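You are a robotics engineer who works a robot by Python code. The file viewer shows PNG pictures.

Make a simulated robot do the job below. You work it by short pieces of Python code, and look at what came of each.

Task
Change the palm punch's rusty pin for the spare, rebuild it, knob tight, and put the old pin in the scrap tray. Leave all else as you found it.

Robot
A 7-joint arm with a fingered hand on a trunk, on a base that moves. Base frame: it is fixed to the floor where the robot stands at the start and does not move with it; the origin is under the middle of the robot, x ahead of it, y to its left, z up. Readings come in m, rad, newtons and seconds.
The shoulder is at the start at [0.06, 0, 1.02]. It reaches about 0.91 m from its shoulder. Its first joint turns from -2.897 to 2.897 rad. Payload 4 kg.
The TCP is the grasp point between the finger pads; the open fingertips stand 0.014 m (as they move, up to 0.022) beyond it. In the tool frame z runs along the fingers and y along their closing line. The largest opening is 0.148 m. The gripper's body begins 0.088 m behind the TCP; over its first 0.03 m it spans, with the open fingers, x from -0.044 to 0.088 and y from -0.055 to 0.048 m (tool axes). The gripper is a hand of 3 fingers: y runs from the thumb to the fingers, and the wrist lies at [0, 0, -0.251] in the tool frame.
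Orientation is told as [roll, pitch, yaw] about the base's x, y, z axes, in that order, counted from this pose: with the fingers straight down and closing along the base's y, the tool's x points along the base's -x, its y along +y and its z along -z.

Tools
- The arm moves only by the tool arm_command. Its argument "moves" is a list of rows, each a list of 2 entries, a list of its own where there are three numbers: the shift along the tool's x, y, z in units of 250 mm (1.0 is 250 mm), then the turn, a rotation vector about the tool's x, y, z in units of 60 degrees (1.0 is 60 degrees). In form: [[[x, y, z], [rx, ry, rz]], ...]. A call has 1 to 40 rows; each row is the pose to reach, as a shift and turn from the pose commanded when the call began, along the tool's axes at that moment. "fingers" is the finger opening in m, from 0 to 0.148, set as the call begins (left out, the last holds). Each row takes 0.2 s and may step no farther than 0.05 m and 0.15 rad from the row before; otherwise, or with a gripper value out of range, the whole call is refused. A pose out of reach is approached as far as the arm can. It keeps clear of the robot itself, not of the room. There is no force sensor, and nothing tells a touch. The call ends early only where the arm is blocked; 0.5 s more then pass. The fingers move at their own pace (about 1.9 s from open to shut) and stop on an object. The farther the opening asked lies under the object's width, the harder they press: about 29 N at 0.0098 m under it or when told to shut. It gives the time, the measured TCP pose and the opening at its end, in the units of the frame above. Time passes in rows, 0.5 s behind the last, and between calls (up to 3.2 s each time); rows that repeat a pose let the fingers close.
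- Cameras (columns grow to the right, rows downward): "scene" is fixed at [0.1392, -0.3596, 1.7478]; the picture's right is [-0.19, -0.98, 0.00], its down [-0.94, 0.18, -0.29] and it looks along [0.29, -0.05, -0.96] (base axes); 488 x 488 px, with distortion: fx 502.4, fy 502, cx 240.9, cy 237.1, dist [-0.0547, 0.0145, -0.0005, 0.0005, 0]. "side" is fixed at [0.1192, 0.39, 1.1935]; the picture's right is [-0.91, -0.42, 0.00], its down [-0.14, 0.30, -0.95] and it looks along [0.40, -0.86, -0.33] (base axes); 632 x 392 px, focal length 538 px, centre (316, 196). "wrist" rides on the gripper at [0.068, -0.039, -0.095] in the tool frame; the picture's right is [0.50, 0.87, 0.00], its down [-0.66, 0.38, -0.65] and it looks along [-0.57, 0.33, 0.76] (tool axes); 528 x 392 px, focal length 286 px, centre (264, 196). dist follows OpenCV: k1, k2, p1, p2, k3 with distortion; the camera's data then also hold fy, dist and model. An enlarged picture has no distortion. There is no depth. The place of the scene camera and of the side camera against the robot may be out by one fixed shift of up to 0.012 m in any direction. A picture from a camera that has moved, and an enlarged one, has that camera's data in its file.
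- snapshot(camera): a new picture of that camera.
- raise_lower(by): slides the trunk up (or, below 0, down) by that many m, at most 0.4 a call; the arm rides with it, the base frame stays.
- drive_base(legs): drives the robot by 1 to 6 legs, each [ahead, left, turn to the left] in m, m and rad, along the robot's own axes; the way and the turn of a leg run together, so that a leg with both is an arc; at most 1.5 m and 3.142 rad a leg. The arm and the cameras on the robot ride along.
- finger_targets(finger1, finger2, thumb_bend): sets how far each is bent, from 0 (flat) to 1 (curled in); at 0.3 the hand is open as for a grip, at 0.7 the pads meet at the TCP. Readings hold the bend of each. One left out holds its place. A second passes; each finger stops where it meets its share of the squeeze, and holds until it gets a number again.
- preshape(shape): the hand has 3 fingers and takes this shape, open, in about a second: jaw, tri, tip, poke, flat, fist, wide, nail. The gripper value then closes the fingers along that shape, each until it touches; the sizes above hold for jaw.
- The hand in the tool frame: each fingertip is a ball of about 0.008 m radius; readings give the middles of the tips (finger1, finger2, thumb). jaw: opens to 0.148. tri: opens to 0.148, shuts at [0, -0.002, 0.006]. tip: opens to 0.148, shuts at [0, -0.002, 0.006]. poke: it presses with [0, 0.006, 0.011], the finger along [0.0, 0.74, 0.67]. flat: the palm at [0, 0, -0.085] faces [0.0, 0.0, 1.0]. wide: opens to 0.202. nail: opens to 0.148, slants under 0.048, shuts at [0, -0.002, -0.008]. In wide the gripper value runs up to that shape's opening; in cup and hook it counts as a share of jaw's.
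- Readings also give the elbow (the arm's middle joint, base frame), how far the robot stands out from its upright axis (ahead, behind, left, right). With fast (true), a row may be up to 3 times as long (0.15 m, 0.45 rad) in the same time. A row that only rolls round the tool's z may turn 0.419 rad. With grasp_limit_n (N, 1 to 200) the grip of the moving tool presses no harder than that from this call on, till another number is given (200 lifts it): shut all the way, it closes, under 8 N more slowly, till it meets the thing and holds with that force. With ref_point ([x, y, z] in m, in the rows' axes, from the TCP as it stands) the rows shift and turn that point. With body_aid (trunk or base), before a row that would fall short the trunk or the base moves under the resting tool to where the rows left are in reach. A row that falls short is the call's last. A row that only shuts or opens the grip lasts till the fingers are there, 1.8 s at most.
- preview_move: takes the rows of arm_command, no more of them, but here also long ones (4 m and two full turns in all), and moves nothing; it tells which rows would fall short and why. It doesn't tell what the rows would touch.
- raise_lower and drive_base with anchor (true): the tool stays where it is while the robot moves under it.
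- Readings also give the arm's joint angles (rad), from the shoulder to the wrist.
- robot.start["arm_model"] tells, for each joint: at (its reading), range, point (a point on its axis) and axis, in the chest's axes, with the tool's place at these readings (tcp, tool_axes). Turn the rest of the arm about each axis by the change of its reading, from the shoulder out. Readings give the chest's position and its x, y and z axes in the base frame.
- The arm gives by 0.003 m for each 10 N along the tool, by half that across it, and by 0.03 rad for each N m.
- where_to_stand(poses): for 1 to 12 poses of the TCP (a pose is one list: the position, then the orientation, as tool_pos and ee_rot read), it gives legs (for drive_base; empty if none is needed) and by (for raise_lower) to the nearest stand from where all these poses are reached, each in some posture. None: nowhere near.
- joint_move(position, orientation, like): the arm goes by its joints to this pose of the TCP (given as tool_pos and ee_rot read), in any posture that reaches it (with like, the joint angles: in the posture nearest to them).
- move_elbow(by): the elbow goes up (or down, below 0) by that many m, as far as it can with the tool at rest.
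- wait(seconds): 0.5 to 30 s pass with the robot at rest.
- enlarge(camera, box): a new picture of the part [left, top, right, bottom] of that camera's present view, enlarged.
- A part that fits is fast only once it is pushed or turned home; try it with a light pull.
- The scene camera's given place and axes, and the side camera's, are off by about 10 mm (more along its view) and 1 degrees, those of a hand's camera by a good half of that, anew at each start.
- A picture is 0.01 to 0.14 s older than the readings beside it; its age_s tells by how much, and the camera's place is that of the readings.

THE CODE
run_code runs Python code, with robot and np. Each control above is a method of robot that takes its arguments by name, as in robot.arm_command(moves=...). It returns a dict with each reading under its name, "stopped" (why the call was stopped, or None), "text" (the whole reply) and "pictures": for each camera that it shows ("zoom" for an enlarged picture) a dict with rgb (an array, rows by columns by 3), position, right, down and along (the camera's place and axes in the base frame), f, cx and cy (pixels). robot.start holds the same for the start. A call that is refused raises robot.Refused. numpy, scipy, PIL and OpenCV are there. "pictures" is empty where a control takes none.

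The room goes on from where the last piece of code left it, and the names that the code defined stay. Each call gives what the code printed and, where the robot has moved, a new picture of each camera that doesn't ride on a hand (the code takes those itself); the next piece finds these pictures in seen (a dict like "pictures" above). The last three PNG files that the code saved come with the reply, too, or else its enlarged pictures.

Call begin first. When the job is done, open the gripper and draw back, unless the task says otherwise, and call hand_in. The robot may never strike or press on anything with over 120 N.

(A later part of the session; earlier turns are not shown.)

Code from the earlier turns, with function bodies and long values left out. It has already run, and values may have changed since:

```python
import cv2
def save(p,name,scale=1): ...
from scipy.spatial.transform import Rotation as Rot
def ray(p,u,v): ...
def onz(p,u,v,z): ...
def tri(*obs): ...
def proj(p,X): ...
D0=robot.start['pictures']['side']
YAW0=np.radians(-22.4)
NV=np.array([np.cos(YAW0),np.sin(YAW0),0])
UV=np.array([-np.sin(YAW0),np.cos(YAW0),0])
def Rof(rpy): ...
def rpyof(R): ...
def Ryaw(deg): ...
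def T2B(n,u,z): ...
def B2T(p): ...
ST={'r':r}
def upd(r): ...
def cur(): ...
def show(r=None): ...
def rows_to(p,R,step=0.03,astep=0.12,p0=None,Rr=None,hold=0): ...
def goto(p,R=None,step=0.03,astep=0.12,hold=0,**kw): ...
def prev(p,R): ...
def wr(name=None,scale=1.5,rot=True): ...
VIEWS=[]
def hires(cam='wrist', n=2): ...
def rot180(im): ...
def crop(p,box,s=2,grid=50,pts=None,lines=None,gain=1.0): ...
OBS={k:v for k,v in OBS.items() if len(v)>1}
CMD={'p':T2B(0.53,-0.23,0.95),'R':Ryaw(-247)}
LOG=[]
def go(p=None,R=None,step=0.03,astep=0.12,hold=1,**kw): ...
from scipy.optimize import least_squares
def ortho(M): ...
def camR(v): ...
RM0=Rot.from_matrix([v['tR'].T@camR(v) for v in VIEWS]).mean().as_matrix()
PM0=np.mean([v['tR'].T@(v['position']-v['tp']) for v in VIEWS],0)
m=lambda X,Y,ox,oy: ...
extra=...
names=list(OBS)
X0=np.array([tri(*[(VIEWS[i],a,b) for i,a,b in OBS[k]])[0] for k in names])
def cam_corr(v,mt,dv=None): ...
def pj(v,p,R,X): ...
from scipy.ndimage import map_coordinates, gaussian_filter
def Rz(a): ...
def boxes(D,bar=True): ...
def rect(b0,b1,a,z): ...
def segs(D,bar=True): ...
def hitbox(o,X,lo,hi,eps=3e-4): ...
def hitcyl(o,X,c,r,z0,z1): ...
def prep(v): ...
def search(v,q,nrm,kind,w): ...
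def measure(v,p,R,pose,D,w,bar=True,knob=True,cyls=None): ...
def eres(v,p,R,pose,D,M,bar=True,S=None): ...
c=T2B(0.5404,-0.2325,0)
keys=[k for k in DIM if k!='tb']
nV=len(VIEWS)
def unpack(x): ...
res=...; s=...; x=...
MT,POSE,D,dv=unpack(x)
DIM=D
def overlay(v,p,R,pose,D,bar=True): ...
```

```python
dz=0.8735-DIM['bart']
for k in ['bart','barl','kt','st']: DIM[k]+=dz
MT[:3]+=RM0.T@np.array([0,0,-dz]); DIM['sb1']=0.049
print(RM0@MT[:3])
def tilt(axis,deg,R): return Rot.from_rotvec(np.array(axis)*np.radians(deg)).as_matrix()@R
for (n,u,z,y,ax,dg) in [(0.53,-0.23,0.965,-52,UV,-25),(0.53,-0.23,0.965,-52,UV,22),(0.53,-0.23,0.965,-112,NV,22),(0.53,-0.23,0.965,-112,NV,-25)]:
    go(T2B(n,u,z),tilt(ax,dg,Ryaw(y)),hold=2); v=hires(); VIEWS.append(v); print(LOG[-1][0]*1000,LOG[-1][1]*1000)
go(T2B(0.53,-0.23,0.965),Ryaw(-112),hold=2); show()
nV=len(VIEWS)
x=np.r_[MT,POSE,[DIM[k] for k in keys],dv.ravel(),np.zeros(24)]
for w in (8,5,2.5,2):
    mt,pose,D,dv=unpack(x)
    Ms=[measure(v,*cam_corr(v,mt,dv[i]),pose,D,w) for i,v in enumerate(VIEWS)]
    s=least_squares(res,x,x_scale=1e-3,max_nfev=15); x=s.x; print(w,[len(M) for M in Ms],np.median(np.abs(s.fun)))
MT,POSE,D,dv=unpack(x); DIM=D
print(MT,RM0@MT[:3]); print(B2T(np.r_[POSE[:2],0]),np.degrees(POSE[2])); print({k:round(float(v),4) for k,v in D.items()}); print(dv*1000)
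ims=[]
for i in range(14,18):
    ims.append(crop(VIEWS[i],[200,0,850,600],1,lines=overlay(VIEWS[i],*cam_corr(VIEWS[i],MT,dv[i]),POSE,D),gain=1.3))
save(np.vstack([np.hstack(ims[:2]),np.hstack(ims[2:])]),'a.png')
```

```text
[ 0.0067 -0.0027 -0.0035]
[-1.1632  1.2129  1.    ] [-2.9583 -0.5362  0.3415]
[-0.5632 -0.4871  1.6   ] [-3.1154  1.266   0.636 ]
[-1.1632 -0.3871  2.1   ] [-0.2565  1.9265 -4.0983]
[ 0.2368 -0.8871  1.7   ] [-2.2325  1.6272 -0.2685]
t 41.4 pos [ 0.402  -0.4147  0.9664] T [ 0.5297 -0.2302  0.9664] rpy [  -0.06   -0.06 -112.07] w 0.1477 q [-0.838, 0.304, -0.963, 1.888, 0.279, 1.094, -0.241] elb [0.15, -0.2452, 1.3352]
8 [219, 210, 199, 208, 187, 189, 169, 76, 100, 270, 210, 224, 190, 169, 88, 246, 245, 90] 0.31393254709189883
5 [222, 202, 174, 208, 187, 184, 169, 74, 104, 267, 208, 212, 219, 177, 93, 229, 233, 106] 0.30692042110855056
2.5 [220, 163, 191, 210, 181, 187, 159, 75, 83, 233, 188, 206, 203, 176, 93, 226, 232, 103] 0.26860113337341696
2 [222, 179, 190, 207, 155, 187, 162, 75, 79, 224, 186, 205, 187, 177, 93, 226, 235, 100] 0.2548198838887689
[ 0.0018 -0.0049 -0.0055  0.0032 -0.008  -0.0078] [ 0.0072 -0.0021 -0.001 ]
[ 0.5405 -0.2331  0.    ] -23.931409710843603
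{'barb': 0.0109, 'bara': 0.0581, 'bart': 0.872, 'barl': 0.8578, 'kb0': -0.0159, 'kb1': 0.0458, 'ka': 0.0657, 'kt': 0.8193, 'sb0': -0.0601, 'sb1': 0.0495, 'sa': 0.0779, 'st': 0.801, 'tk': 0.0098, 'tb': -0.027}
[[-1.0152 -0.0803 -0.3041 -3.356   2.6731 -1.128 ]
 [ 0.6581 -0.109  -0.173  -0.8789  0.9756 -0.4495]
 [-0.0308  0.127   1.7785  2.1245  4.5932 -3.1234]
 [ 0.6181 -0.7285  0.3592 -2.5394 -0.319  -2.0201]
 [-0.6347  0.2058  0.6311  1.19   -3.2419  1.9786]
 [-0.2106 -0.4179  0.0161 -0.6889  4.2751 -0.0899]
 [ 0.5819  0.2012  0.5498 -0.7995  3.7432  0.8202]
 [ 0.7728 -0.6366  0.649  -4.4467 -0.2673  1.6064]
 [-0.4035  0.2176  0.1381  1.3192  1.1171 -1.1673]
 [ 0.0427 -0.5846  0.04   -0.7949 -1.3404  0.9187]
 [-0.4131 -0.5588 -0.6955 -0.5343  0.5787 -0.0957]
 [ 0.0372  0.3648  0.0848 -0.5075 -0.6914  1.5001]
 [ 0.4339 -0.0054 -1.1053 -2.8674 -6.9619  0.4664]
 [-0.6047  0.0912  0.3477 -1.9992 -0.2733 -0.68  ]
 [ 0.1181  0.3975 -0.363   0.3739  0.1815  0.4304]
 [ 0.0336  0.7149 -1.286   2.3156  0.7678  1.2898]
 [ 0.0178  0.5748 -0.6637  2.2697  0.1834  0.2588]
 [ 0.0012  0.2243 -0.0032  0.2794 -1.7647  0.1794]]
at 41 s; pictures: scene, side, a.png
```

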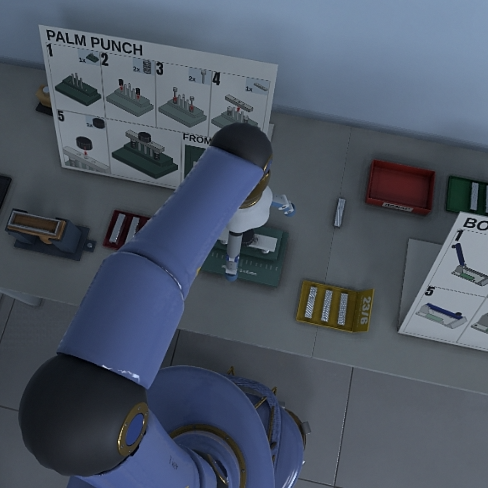

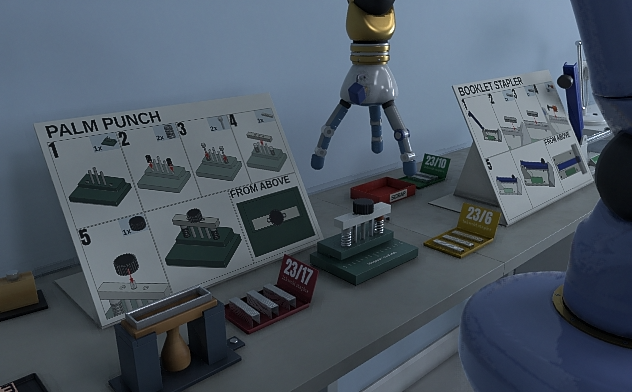

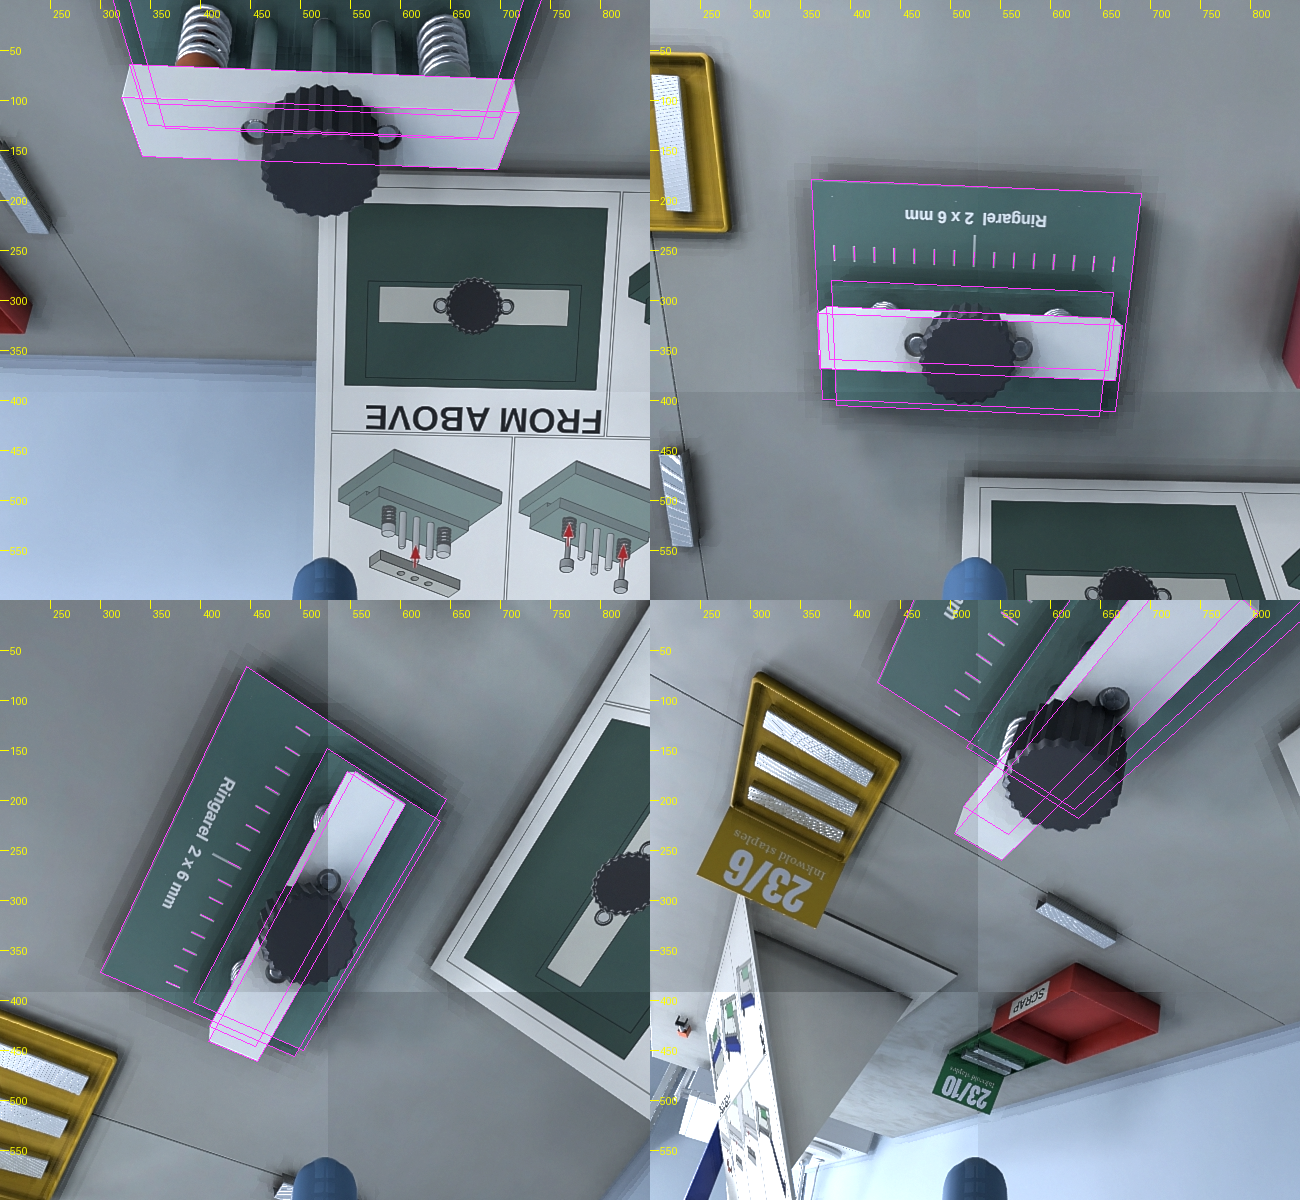

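```python
DIM.update(kb0=-0.014,kb1=0.046,kt=0.8205,ka=0.066,sb1=0.050)
x=np.r_[MT,POSE,[DIM[k] for k in keys],dv.ravel()]
for w in (2.5,2,1.5):
    mt,pose,D,dv=unpack(x)
    Ms=[measure(v,*cam_corr(v,mt,dv[i]),pose,D,w) for i,v in enumerate(VIEWS)]
    s=least_squares(res,x,x_scale=1e-3,max_nfev=15); x=s.x; print(w,np.median(np.abs(s.fun)))
MT,POSE,D,dv=unpack(x); DIM=D
print(MT,RM0@MT[:3]); print(B2T(np.r_[POSE[:2],0]),np.degrees(POSE[2])); print({k:round(float(v),4) for k,v in D.items()})
print(np.mean([l[0] for l in LOG],0)*1000,np.mean([l[1] for l in LOG],0)*1000)
def P2B(b,a,z): return Rz(POSE[2])@np.array([b,a,z])+np.array([POSE[0],POSE[1],0])
def B2P(X): return Rz(POSE[2]).T@(np.array(X)-np.array([POSE[0],POSE[1],0]))
# side camera: fit its pose to the punch's corners and the card's
zd=robot.enlarge(camera='side',box=[305,185,425,295])['pictures']['zoom']
D=DIM
cor=[((-D['barb'],D['bara'],D['bart']),(478,261)),((D['barb'],D['bara'],D['bart']),(411,236)),((-D['barb'],-D['bara'],D['bart']),(816,141)),((D['barb'],-D['bara'],D['bart']),(751,121)),((-D['barb'],D['bara'],D['barl']),(478,319)),((D['sb0'],D['sa'],D['st']),(568,646)),((D['sb0'],-D['sa'],D['st']),(1014,446)),((D['sb1'],D['sa'],D['st']),(238,491)),((D['kb0'],D['ka'],D['kt']),(465,479)),((D['kb0'],-D['ka'],D['kt']),(836,333)),((D['kb1'],D['ka'],D['kt']),(293,406))]
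def rs(m):
    p,R=cam_corr(zd,m)
    return np.r_[(pj(zd,p,R,np.array([P2B(*c[0]) for c in cor]))-np.array([c[1] for c in cor])/2).ravel(),m[:3]/0.01*0.5,m[3:]/0.017*0.5]
s=least_squares(rs,np.zeros(6),x_scale=1e-3); MS=s.x; print(MS,s.fun.round(1))
def circ(c,r,n=36,R=np.eye(3)):
    t=np.linspace(0,2*np.pi,n+1); return np.array(c)+np.c_[r*np.cos(t),r*np.sin(t),0*t]@R.T
def cylines(v,p,R,L): return [pj(v,p,R,circ(c,r))-0.5 for c,r in L]
L=[(P2B(0,0,0.872),0.018),(P2B(0,0,0.890),0.018),(P2B(0,0.04,0.848),0.008),(P2B(0,-0.04,0.848),0.008),(P2B(0,0.04,0.8205),0.008),(P2B(0,-0.04,0.8205),0.008)]+[(P2B(0,a,0.8205),0.004) for a in (-0.02,0,0.02)]
p,R=cam_corr(zd,MS)
save(crop(zd,[100,20,540,370],3,lines=overlay(zd,p,R,POSE,D)+cylines(zd,p,R,L),gain=1.4),'a.png')
v=VIEWS[14];p,R=cam_corr(v,MT,dv[14])
save(crop(v,[300,0,750,230],3,lines=cylines(v,p,R,L),gain=1.4),'b.png')
```

```text
2.5 0.256943719863731
2 0.2402919939391541
1.5 0.21980213857430728
[ 0.0017 -0.005  -0.0055  0.0026 -0.0072 -0.008 ] [ 0.0072 -0.0022 -0.0009]
[ 0.5405 -0.2331  0.    ] -23.88474589165521
{'barb': 0.0109, 'bara': 0.058, 'bart': 0.872, 'barl': 0.8578, 'kb0': -0.0133, 'kb1': 0.0454, 'ka': 0.0653, 'kt': 0.8206, 'sb0': -0.0601, 'sb1': 0.0498, 'sa': 0.0779, 'st': 0.8011, 'tk': 0.0097, 'tb': -0.027}
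[-0.7372 -0.296   1.3667] [-1.4883  1.8999  0.487 ]
[-0.0071  0.003   0.006   0.0073  0.0041  0.0125] [ 0.3  0.   0.4 -0.1  0.6  0.7 -0.4  0.   0.1  0.1  0.5 -0.9  0.  -0.3  0.9 -0.6 -1.6  1.3  0.4 -0.5 -1.3  0.2 -0.4  0.1  0.3  0.2  0.1  0.4]
at 41 s; pictures: a.png, b.png
```

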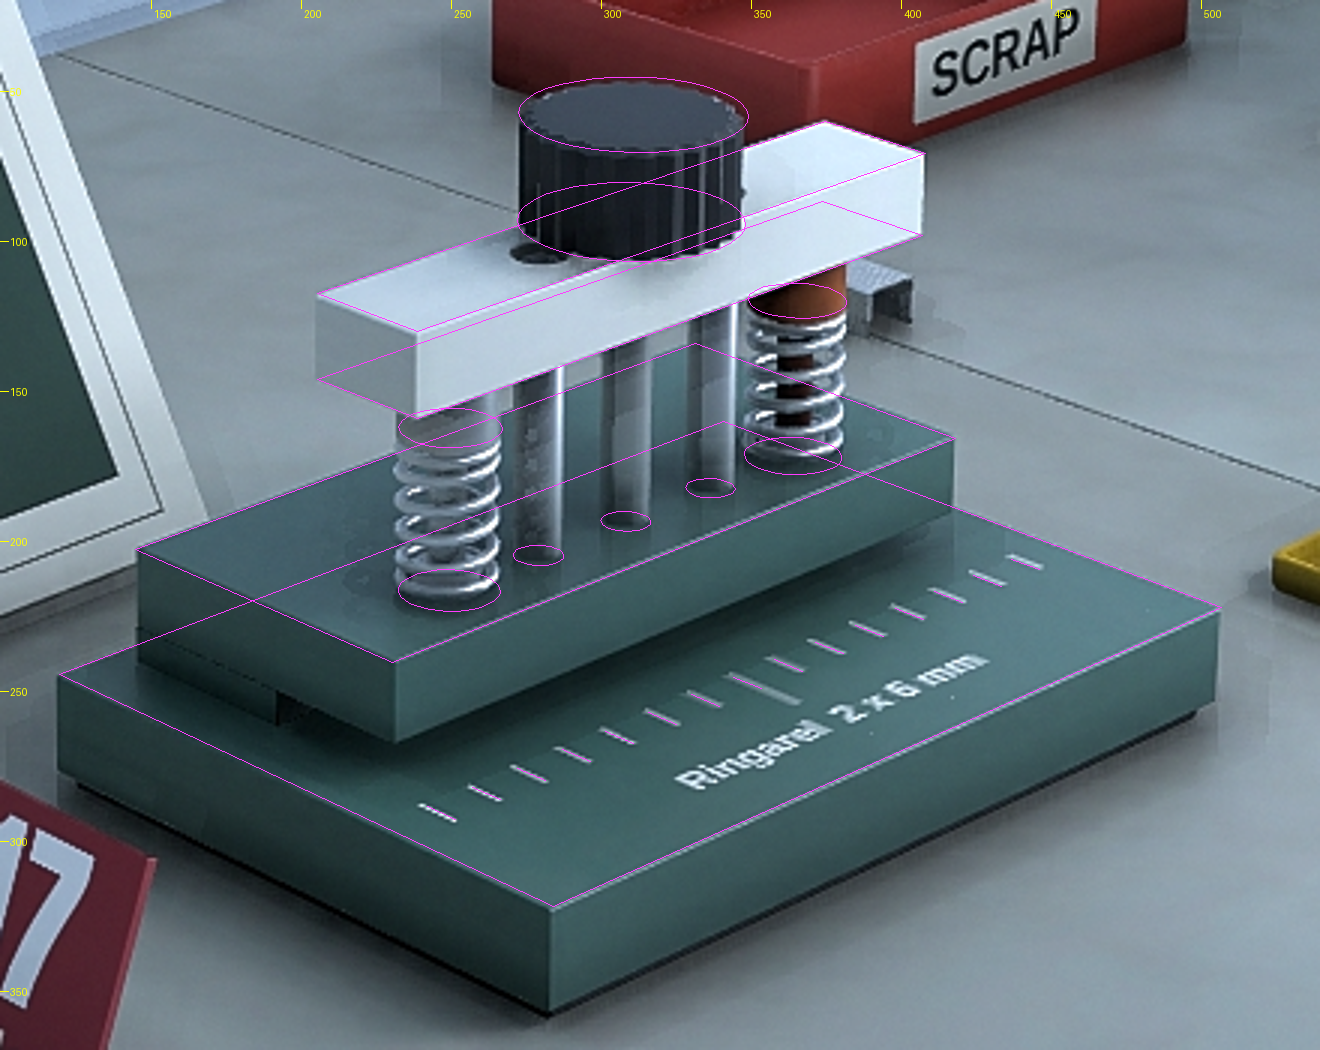

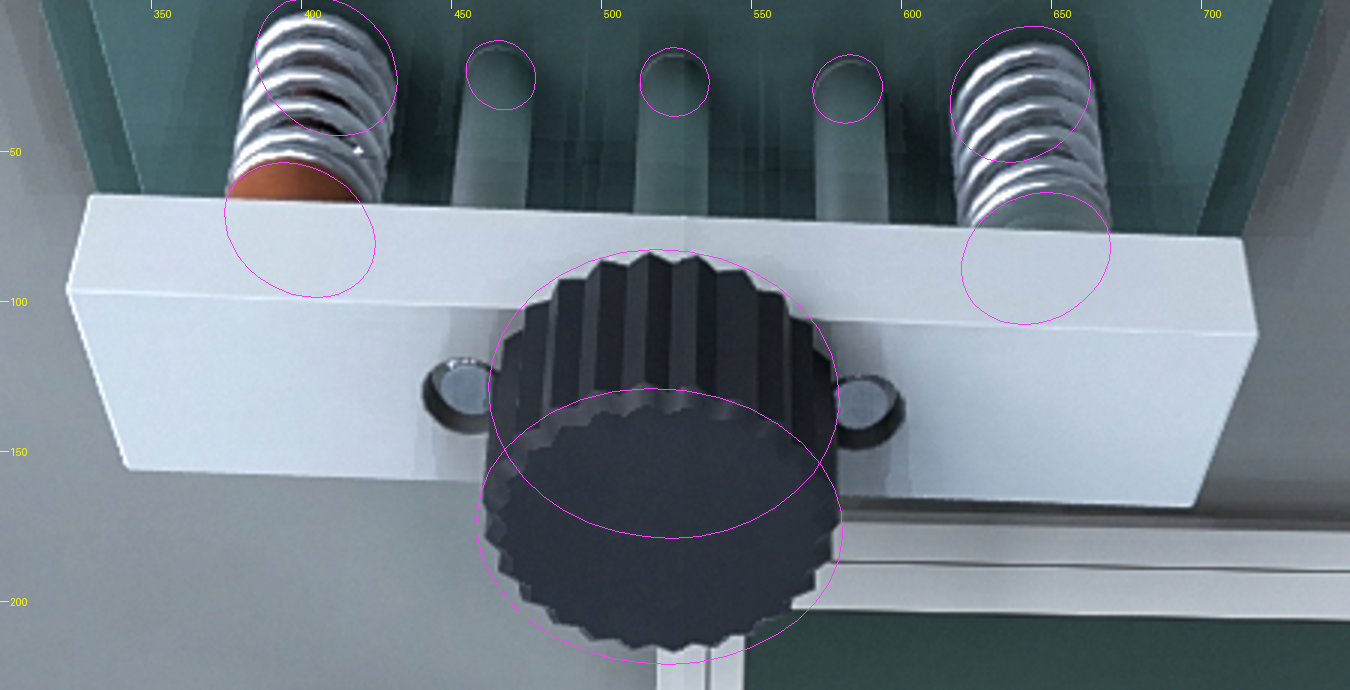

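```python
CMD['p']=CMD['p']+np.mean([l[0] for l in LOG],0); CMD['R']=Rot.from_rotvec(np.mean([l[1] for l in LOG],0)).as_matrix()@CMD['R']; LOG.clear()
def grip(w,n=1,**kw):
    r=upd(robot.arm_command(moves=[[[0,0,0],[0,0,0]]]*n,fingers=w,**kw)); print('w',r['width'],r['bend'],np.array(r['fingertips']).round(4).tolist()); return r
def zoom(cam,box): return robot.enlarge(camera=cam,box=[float(b) for b in box])['pictures']['zoom']
def sidez(X,h=45):
    p,R=cam_corr(D0,MS); q=pj(D0,p,R,X)[0]
    return zoom('side',[q[0]-h*1.612,q[1]-h,q[0]+h*1.612,q[1]+h])
ims=[];wi=[]
for w in (0.06,0.035,0.016,0.0):
    grip(w); ims.append(crop(sidez(CMD['p']+[0,0,0.04]),[116,0,516,392],1.3,grid=0,gain=1.3)); wi.append(wr()['rgb'])
save(np.vstack([np.hstack(ims[:2]),np.hstack(ims[2:])]),'a.png'); save(np.vstack([np.hstack(wi[:2]),np.hstack(wi[2:])]),'b.png')
```

```text
w 0.0584 [0.55, 0.55, 0.53] [[0.0307, 0.0185, 0.006], [-0.031, 0.0186, 0.0061], [0.0, -0.0401, 0.0061]]
w 0.0352 [0.62, 0.62, 0.6] [[0.0201, 0.0115, 0.005], [-0.0196, 0.0125, 0.005], [-0.0002, -0.0245, 0.005]]
w 0.0154 [0.67, 0.67, 0.66] [[0.0117, 0.0075, 0.0052], [-0.0129, 0.0072, 0.0052], [-0.0005, -0.0149, 0.0048]]
w 0.0003 [0.71, 0.71, 0.7] [[0.006, 0.003, 0.0054], [-0.0059, 0.0034, 0.0054], [-0.0002, -0.006, 0.005]]
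at 47 s; pictures: scene, side, a.png, b.png
```

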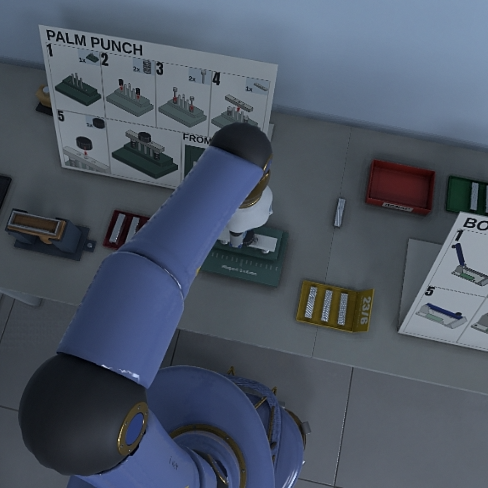

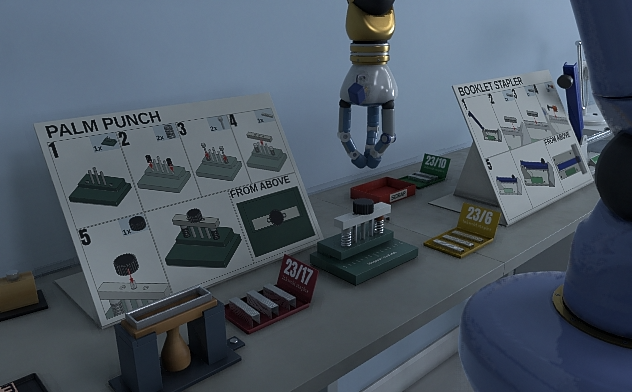

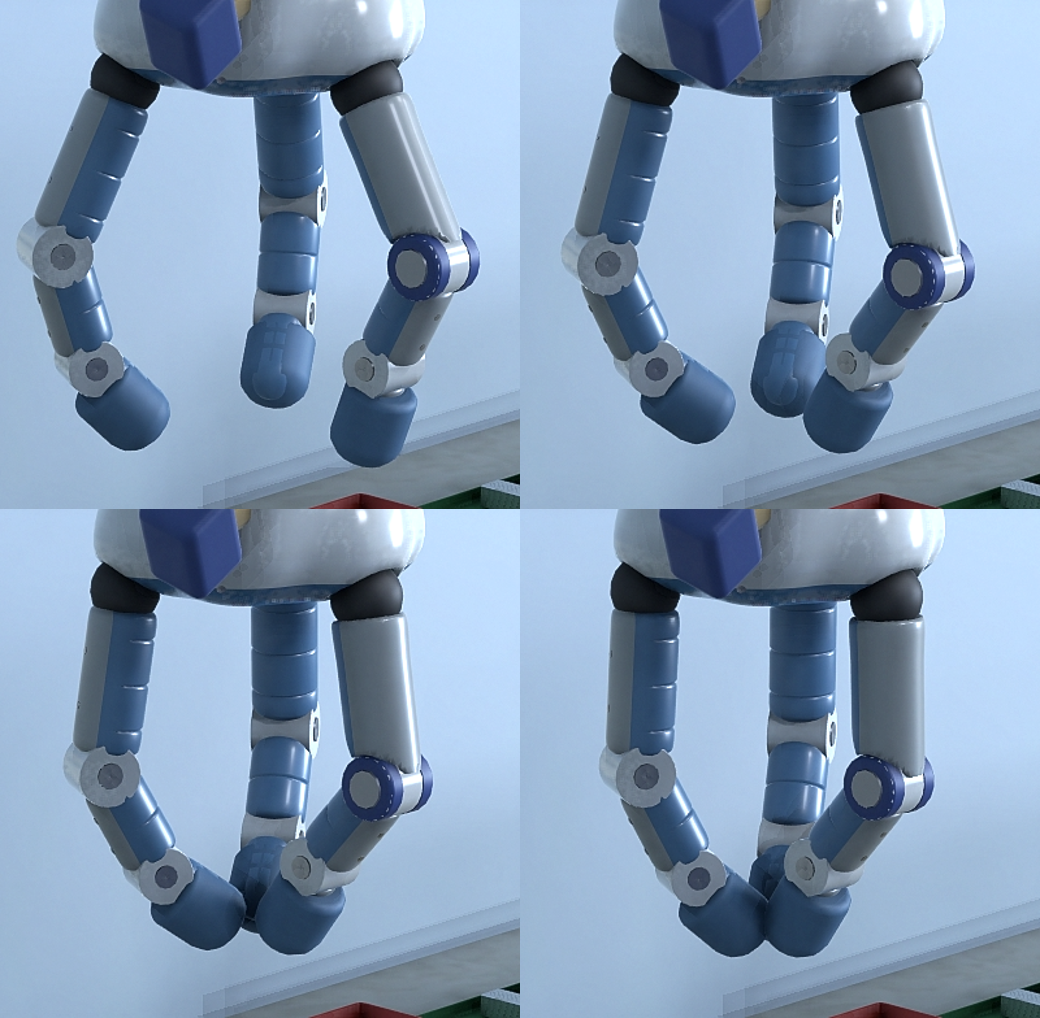

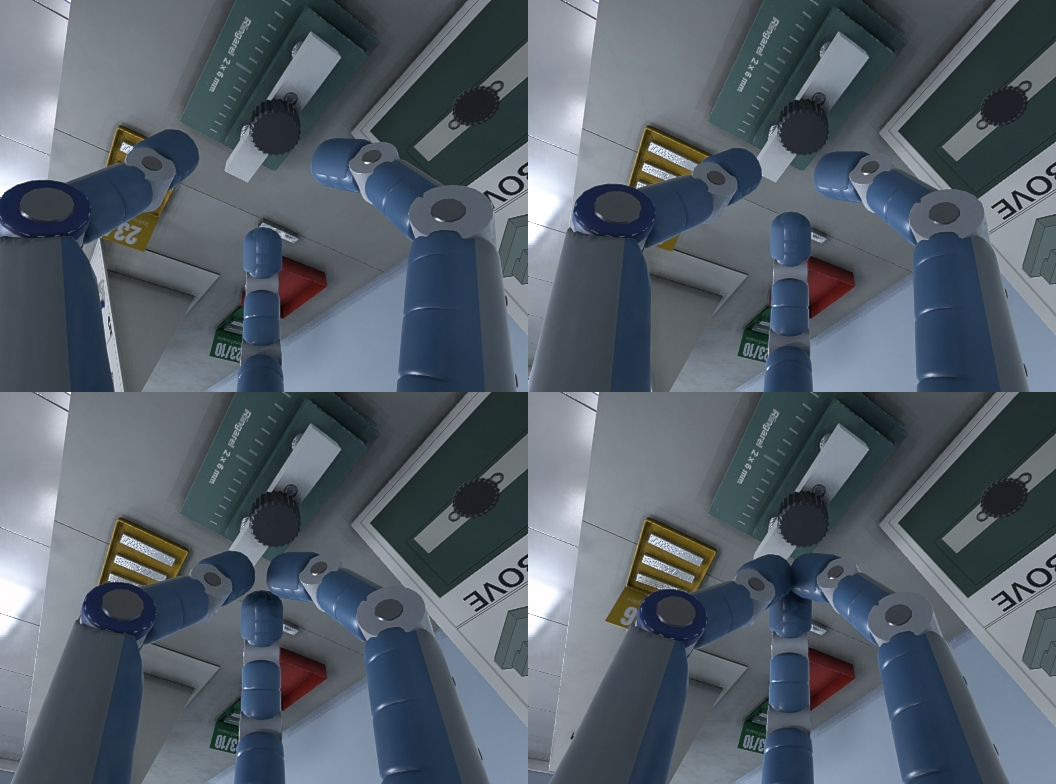

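```python
grip(0.06)
K=P2B(0,0,0)
go(K+[0,0,0.93],Ryaw(-234))
go(K+[0,0,0.8895],step=0.012,hold=2); show()
def locate(v,bar=True,knob=True,pose=None,ws=(8,4,2),cyls=None,pri=(0.002,0.006)):
    # camera pose of this picture against the punch -> the tool's true pose in the punch model's frame
    pose=POSE if pose is None else pose
    d=np.zeros(6)
    for w in ws:
        M=measure(v,*cam_corr(v,MT,d),pose,DIM,w,bar,knob,cyls); S=segs(DIM,bar)
        f=lambda d:np.r_[np.arcsinh(eres(v,*cam_corr(v,MT,d),pose,DIM,M,bar,S)/0.7)*0.7,d[:3]/pri[0],d[3:]/pri[1]]
        s=least_squares(f,d,x_scale=1e-3); d=s.x
    p,R=cam_corr(v,MT,d); v['p']=p;v['R']=R
    Rt=R@RMT.T; pt=p-Rt@PMT
    v['pt']=pt;v['Rt']=Rt
    print('n',len(M),'res',np.median(np.abs(s.fun)).round(2),'d',(d*1000).round(1),'tool(P)',B2P(pt),'rpy',np.degrees(rpyof(Rt)).round(2))
    return pt,Rt
RMT=RM0@Rot.from_rotvec(MT[3:]).as_matrix(); PMT=PM0+RM0@MT[:3]
v=hires(); locate(v); print(B2P(CMD['p']))
save(crop(v,[200,0,850,600],1.6,lines=overlay(v,v['p'],v['R'],POSE,DIM),gain=1.2),'a.png')
save(crop(sidez(K+[0,0,0.86],40),[0,0,632,392],1.8,grid=0,gain=1.3),'b.png')
```

```text
w 0.0605 [0.54, 0.54, 0.54] [[0.0329, 0.0196, 0.0055], [-0.0327, 0.0193, 0.0062], [0.0003, -0.0387, 0.0062]]
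t 53.7 pos [ 0.4119 -0.4217  0.89  ] T [ 0.5415 -0.2329  0.89  ] rpy [  0.06  -0.23 126.22] w 0.0606 q [-0.972, 0.74, -1.3, 1.958, 0.812, 1.112, 1.442] elb [0.2448, -0.1689, 1.2607]
n 114 res 0.32 d [-0.1  0.2  1.  -1.1  1.7  1.9] tool(P) [0.0001 0.001  0.8901] rpy [  0.14  -0.16 126.37]
[0.     0.     0.8895]
at 54 s; pictures: scene, side, a.png, b.png
```

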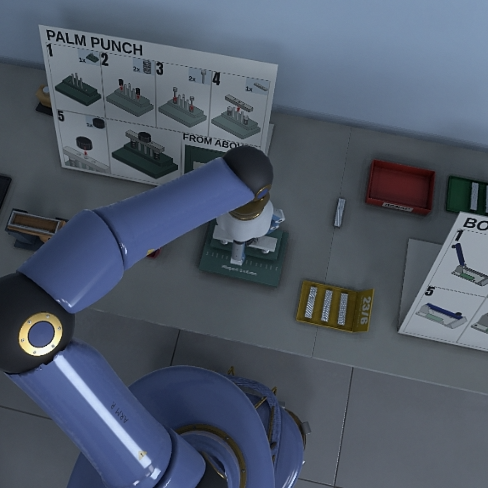

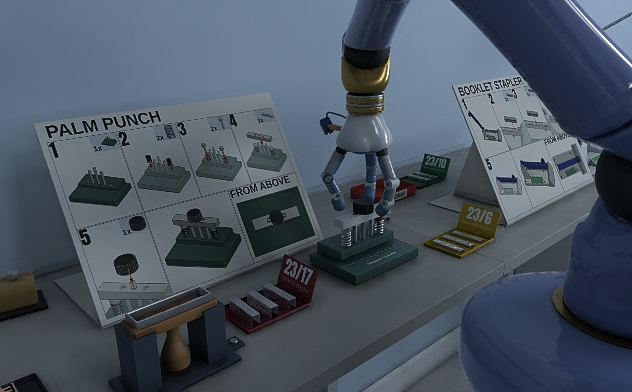

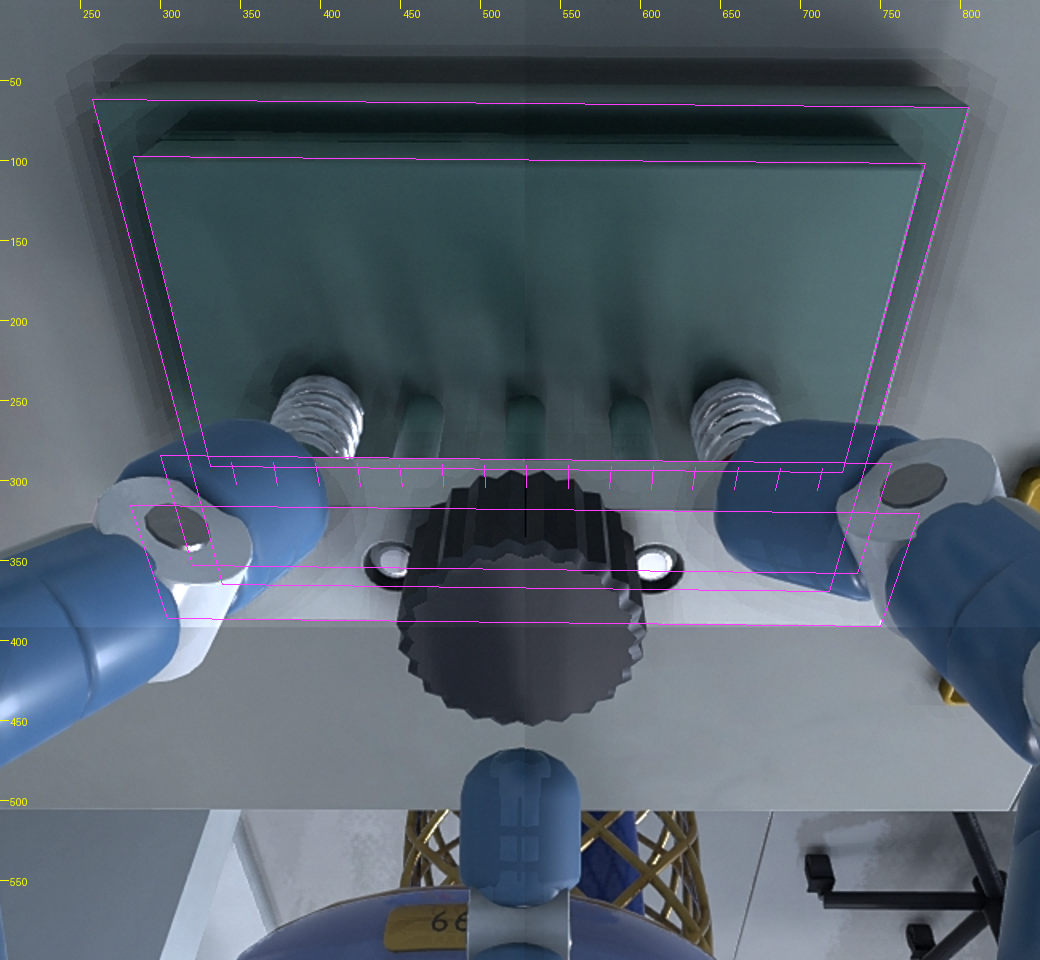

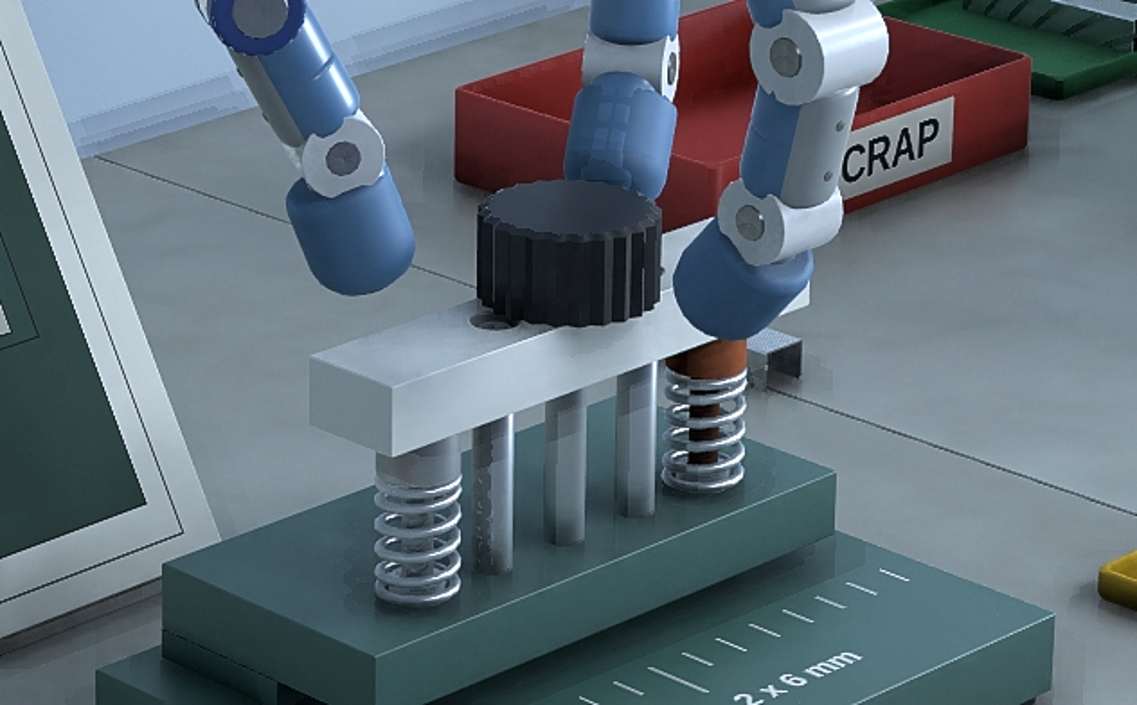

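```python
r=upd(robot.move_elbow(by=0.06)); show()
v=hires(); locate(v)
def sideshot(): return zoom('side',[305,175,425,295])
ref=sideshot()
grip(0.0)
go(R=Ryaw(-209),astep=0.06,hold=2); show(); print(ST['r']['fingertips'])
v=hires(); locate(v)
s1=sideshot()
save(np.hstack([crop(ref,[100,0,540,392],1.5,grid=0,gain=1.3),crop(s1,[100,0,540,392],1.5,grid=0,gain=1.3)]),'b.png')
save(crop(v,[200,0,850,600],1.6,lines=overlay(v,v['p'],v['R'],POSE,DIM),gain=1.2),'a.png')
```

```text
t 54.8 pos [ 0.412  -0.4222  0.8903] T [ 0.5418 -0.2333  0.8903] rpy [  0.06  -0.17 126.22] w 0.0607 q [-0.625, 0.422, -0.742, 1.958, 0.361, 0.897, 1.817] elb [0.1904, -0.2583, 1.3151]
n 111 res 0.39 d [ 0.3  0.6  0.6 -1.9  0.4  2.8] tool(P) [0.0006 0.0011 0.8899] rpy [  0.11   0.04 126.38]
w 0.0282 [0.63, 0.63, 0.63] [[0.0189, 0.0109, 0.0045], [-0.0196, 0.0108, 0.0048], [0.0001, -0.0192, 0.0058]]
t 59.3 pos [ 0.4109 -0.4188  0.8878] T [ 0.5395 -0.2306  0.8878] rpy [ -0.11  -0.23 151.15] w 0.0282 q [-0.548, 0.4, -0.641, 1.958, 0.309, 0.885, 1.431] elb [0.1894, -0.2683, 1.3186]
[[0.0181, 0.0102, 0.0046], [-0.0193, 0.0097, 0.0049], [0.0001, -0.0192, 0.0058]]
n 107 res 0.24 d [ 1.8  1.2 -0.7 -6.6  9.   1.5] tool(P) [0.0002 0.0028 0.8887] rpy [  0.48  -0.53 151.1 ]
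at 59 s; pictures: scene, side, b.png, a.png
```

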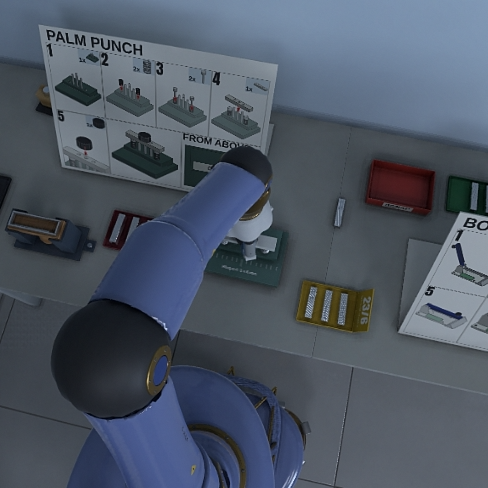

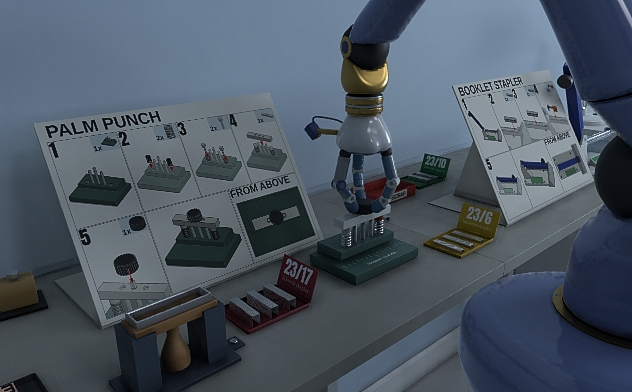

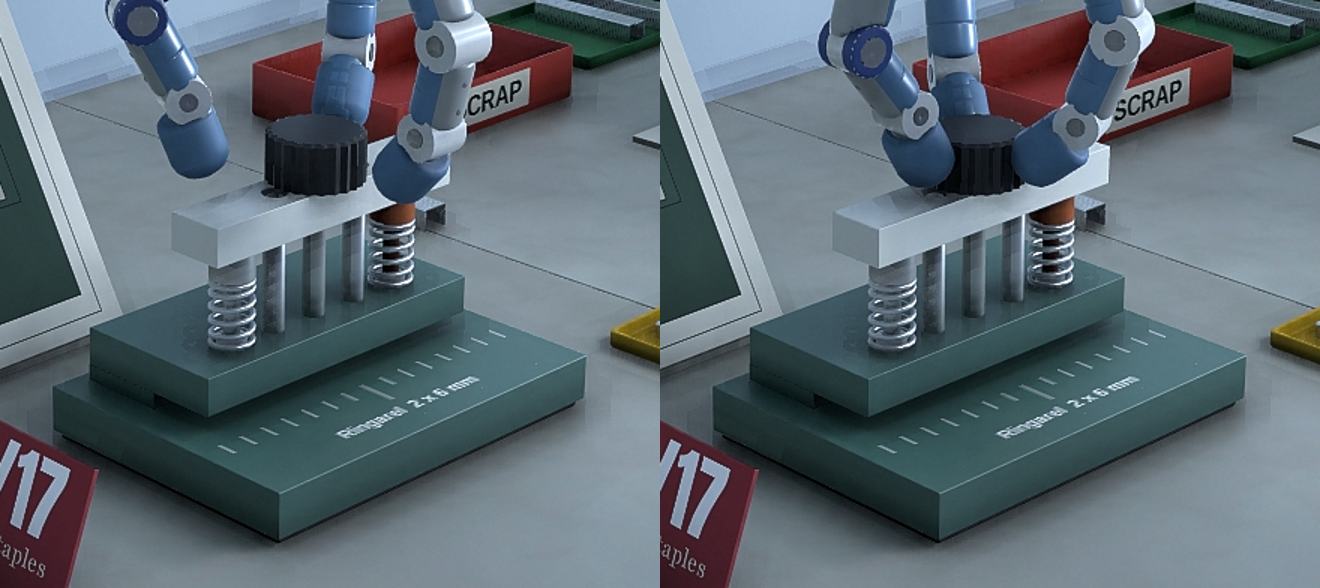

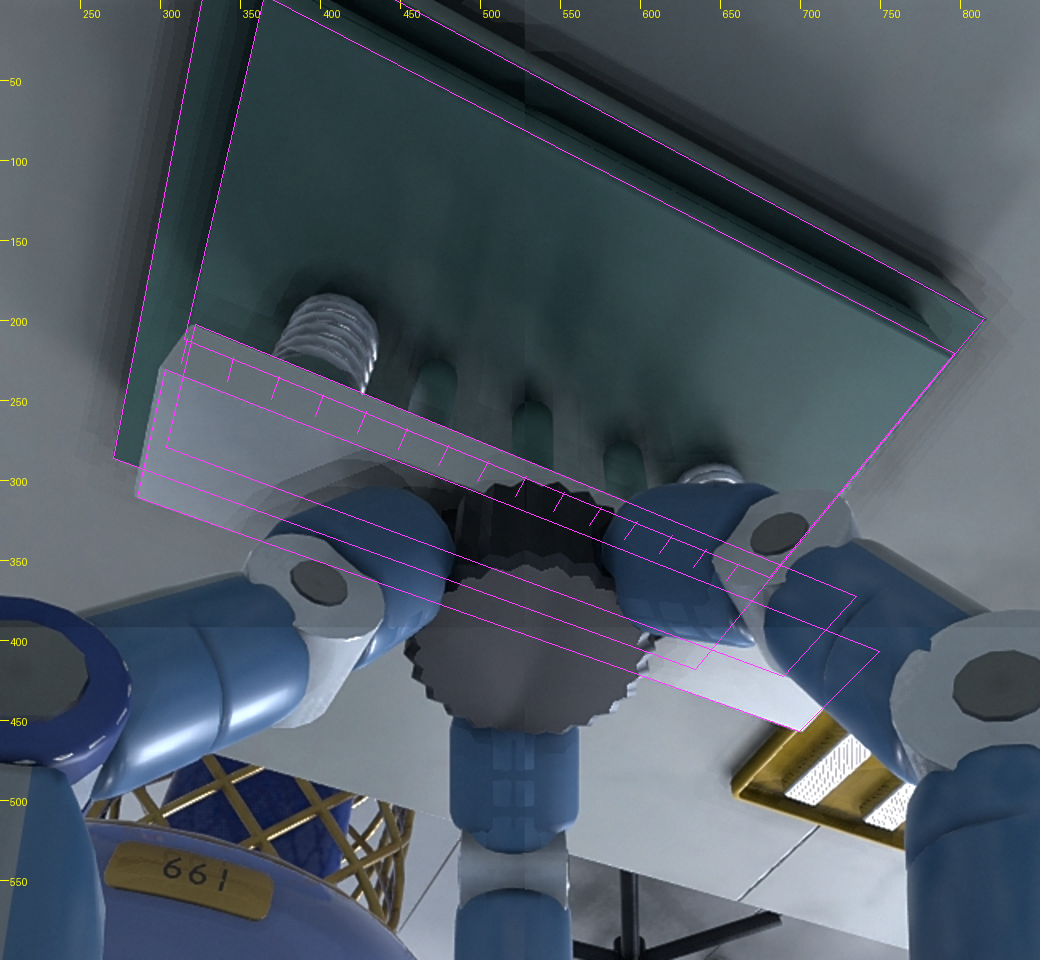

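```python
ST['psi']=-209
def path(poses,**kw):
    rows=[]
    for p,R in poses:
        d=CMD['R'].T@(p-CMD['p']); 
        rows.append([d/0.25,Rot.from_matrix(CMD['R'].T@R).as_rotvec()/(np.pi/3)])
    rows=[[list(map(float,a)),list(map(float,b))] for a,b in rows]
    r=upd(robot.arm_command(moves=rows,**kw)); CMD['p']=np.array(poses[-1][0]);CMD['R']=poses[-1][1].copy(); return r
def turn(deg,z=None,c=(0,0.002),axis=None,astep=7.5,**kw):
    axis=K if axis is None else axis
    z0=CMD['p'][2]; z=z0 if z is None else z
    parts=int(np.ceil(abs(deg)/170)); psi0=ST['psi']
    for k in range(parts):
        n=int(np.ceil(abs(deg)/parts/astep)); poses=[]
        for i in range(1,n+1):
            f=(k+i/n)/parts; R=Ryaw(psi0+deg*f); p=np.array([axis[0],axis[1],z0+(z-z0)*f])-R@np.array([c[0],c[1],0]); poses.append((p,R))
        r=path(poses+[poses[-1]],**kw)
        if r['stopped']: break
    ST['psi']=psi0+deg
    return r
def wz(box=(190,120,340,250)): return zoom('wrist',box)
ims=[wz()['rgb']]; sd=[sideshot()]
for k in range(3):
    turn(52); show(); print(ST['r']['fingertips'],B2P(cur()[0])-B2P(CMD['p'])); ims.append(wz()['rgb']); sd.append(sideshot())
g=lambda a:np.clip(a*1.6,0,255).astype(np.uint8)
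save(g(np.vstack([np.hstack(ims[:2]),np.hstack(ims[2:])])),'a.png')
sd=[crop(s_,[130,20,500,330],1.7,grid=50,gain=1.3) for s_ in sd]
save(np.vstack([np.hstack(sd[:2]),np.hstack(sd[2:])]),'b.png')
```

```text
t 61.2 pos [ 0.4088 -0.4196  0.8872] T [ 0.5379 -0.2322  0.8872] rpy [   0.06   -0.34 -156.88] w 0.0285 q [-0.393, 0.358, -0.443, 1.97, 0.194, 0.859, 0.623] elb [0.1766, -0.2869, 1.3249]
[[0.019, 0.0093, 0.0053], [-0.0164, 0.0131, 0.0047], [0.0004, -0.0174, 0.0055]] [-0.0012 -0.0005 -0.0023]
t 63.0 pos [ 0.4077 -0.4226  0.8886] T [ 0.538  -0.2354  0.8886] rpy [  -0.11    0.23 -105.08] w 0.0284 q [-0.225, 0.337, -0.253, 1.97, 0.115, 0.852, -0.22] elb [0.1685, -0.3045, 1.3275]
[[0.0188, 0.0113, 0.0046], [-0.0171, 0.0119, 0.0057], [0.0004, -0.0174, 0.0055]] [-0.0005 -0.002  -0.0009]
t 64.8 pos [ 0.4094 -0.4226  0.8885] T [ 0.5395 -0.2347  0.8885] rpy [ -0.23  -0.23 -52.88] w 0.0284 q [-0.077, 0.33, -0.077, 1.967, 0.028, 0.845, -1.051] elb [0.164, -0.3175, 1.3236]
[[0.0188, 0.0113, 0.0046], [-0.0185, 0.0126, 0.0042], [0.0004, -0.0174, 0.0055]] [ 0.0001  0.0001 -0.001 ]
at 65 s; pictures: scene, side, a.png, b.png
```

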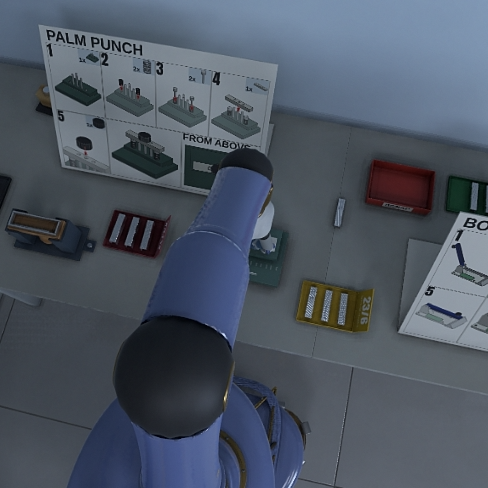

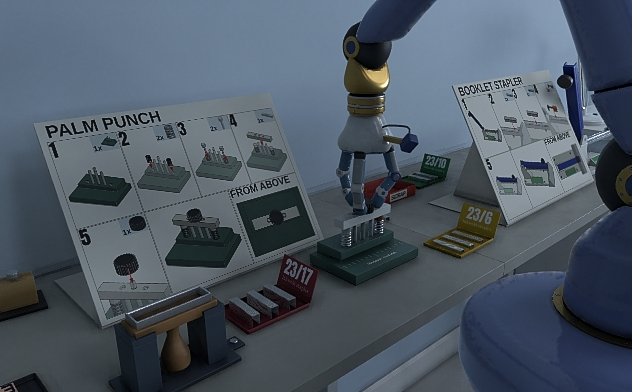

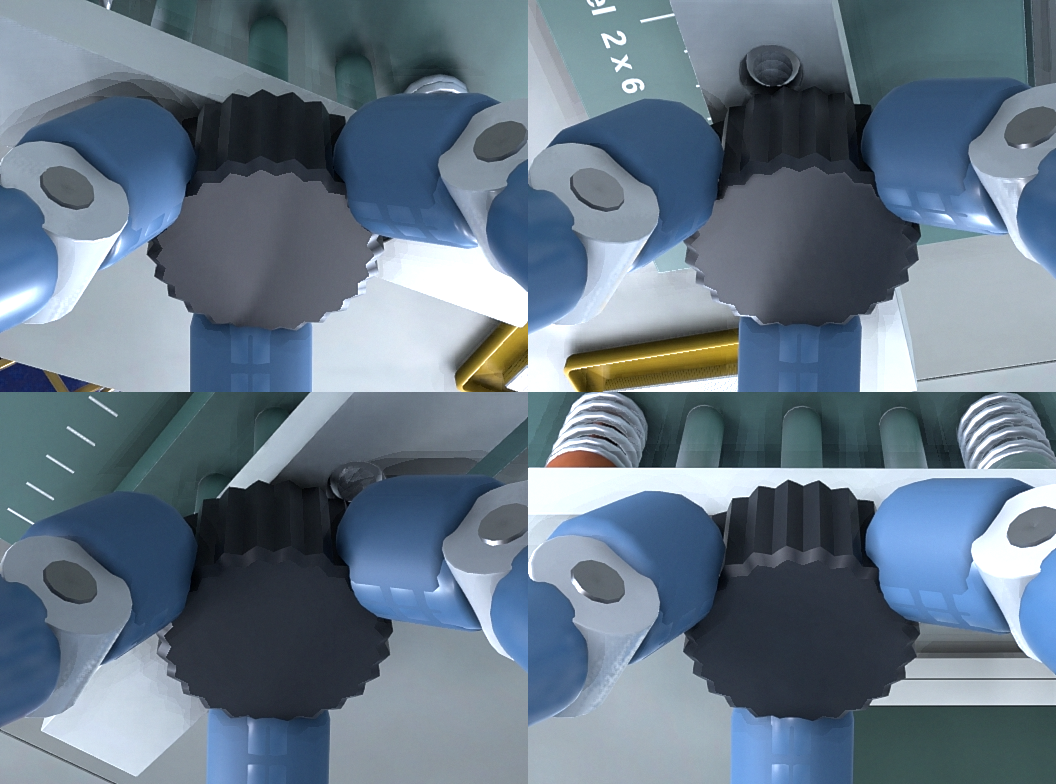

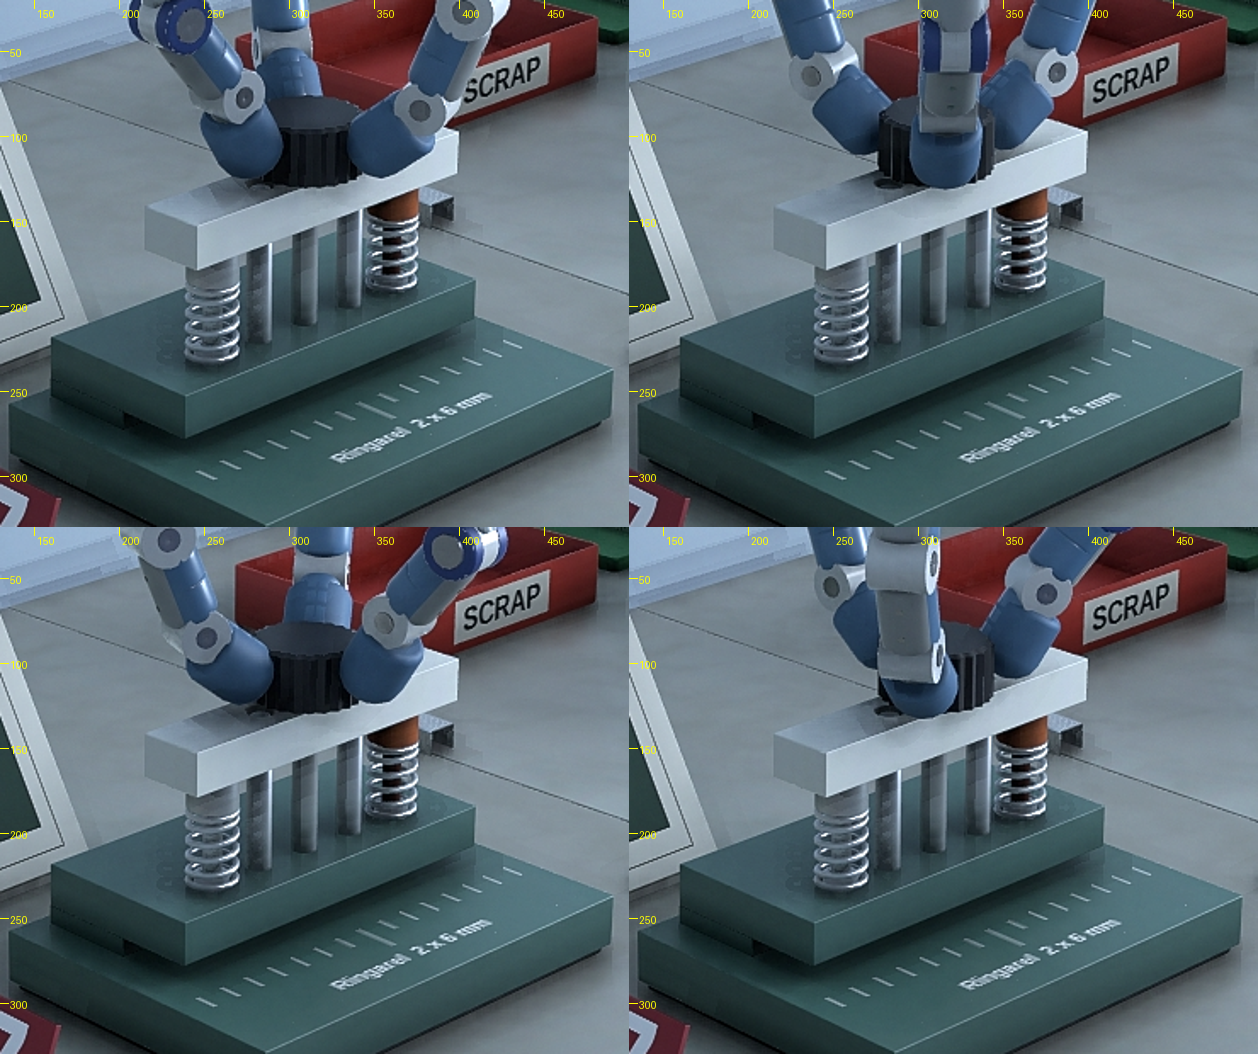

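```python
turn(59,z=0.890); show()
TOT=240
grip(0.055)
turn(-240,z=0.8905,c=(0,0.001),astep=20); show()
def knobshot(): return zoom('side',[335,187,395,227])
def knobpic(ks,zs=(0.872,0.890)):
    p,R=cam_corr(ks,MS)
    return crop(ks,[100,0,540,392],1.5,grid=50,gain=1.6,lines=cylines(ks,p,R,[(P2B(0,0,z),0.0172) for z in zs]))
k1=knobshot()
save(knobpic(k1),'a.png',1.5)
```

```text
t 67.0 pos [ 0.4115 -0.4228  0.8887] T [ 0.5416 -0.2341  0.8887] rpy [-0.11  0.    6.07] w 0.0282 q [0.098, 0.337, 0.129, 1.958, -0.059, 0.85, -2.005] elb [0.1574, -0.3345, 1.3265]
w 0.0552 [0.55, 0.55, 0.55] [[0.0297, 0.0181, 0.0056], [-0.0297, 0.0178, 0.0053], [0.0007, -0.0348, 0.0057]]
t 71.7 pos [ 0.4117 -0.42    0.8897] T [ 0.5407 -0.2314  0.8897] rpy [ -0.06  -0.17 125.76] w 0.0552 q [-0.609, 0.417, -0.717, 1.957, 0.351, 0.895, 1.836] elb [0.1929, -0.2614, 1.3169]
at 72 s; pictures: scene, side, a.png
```

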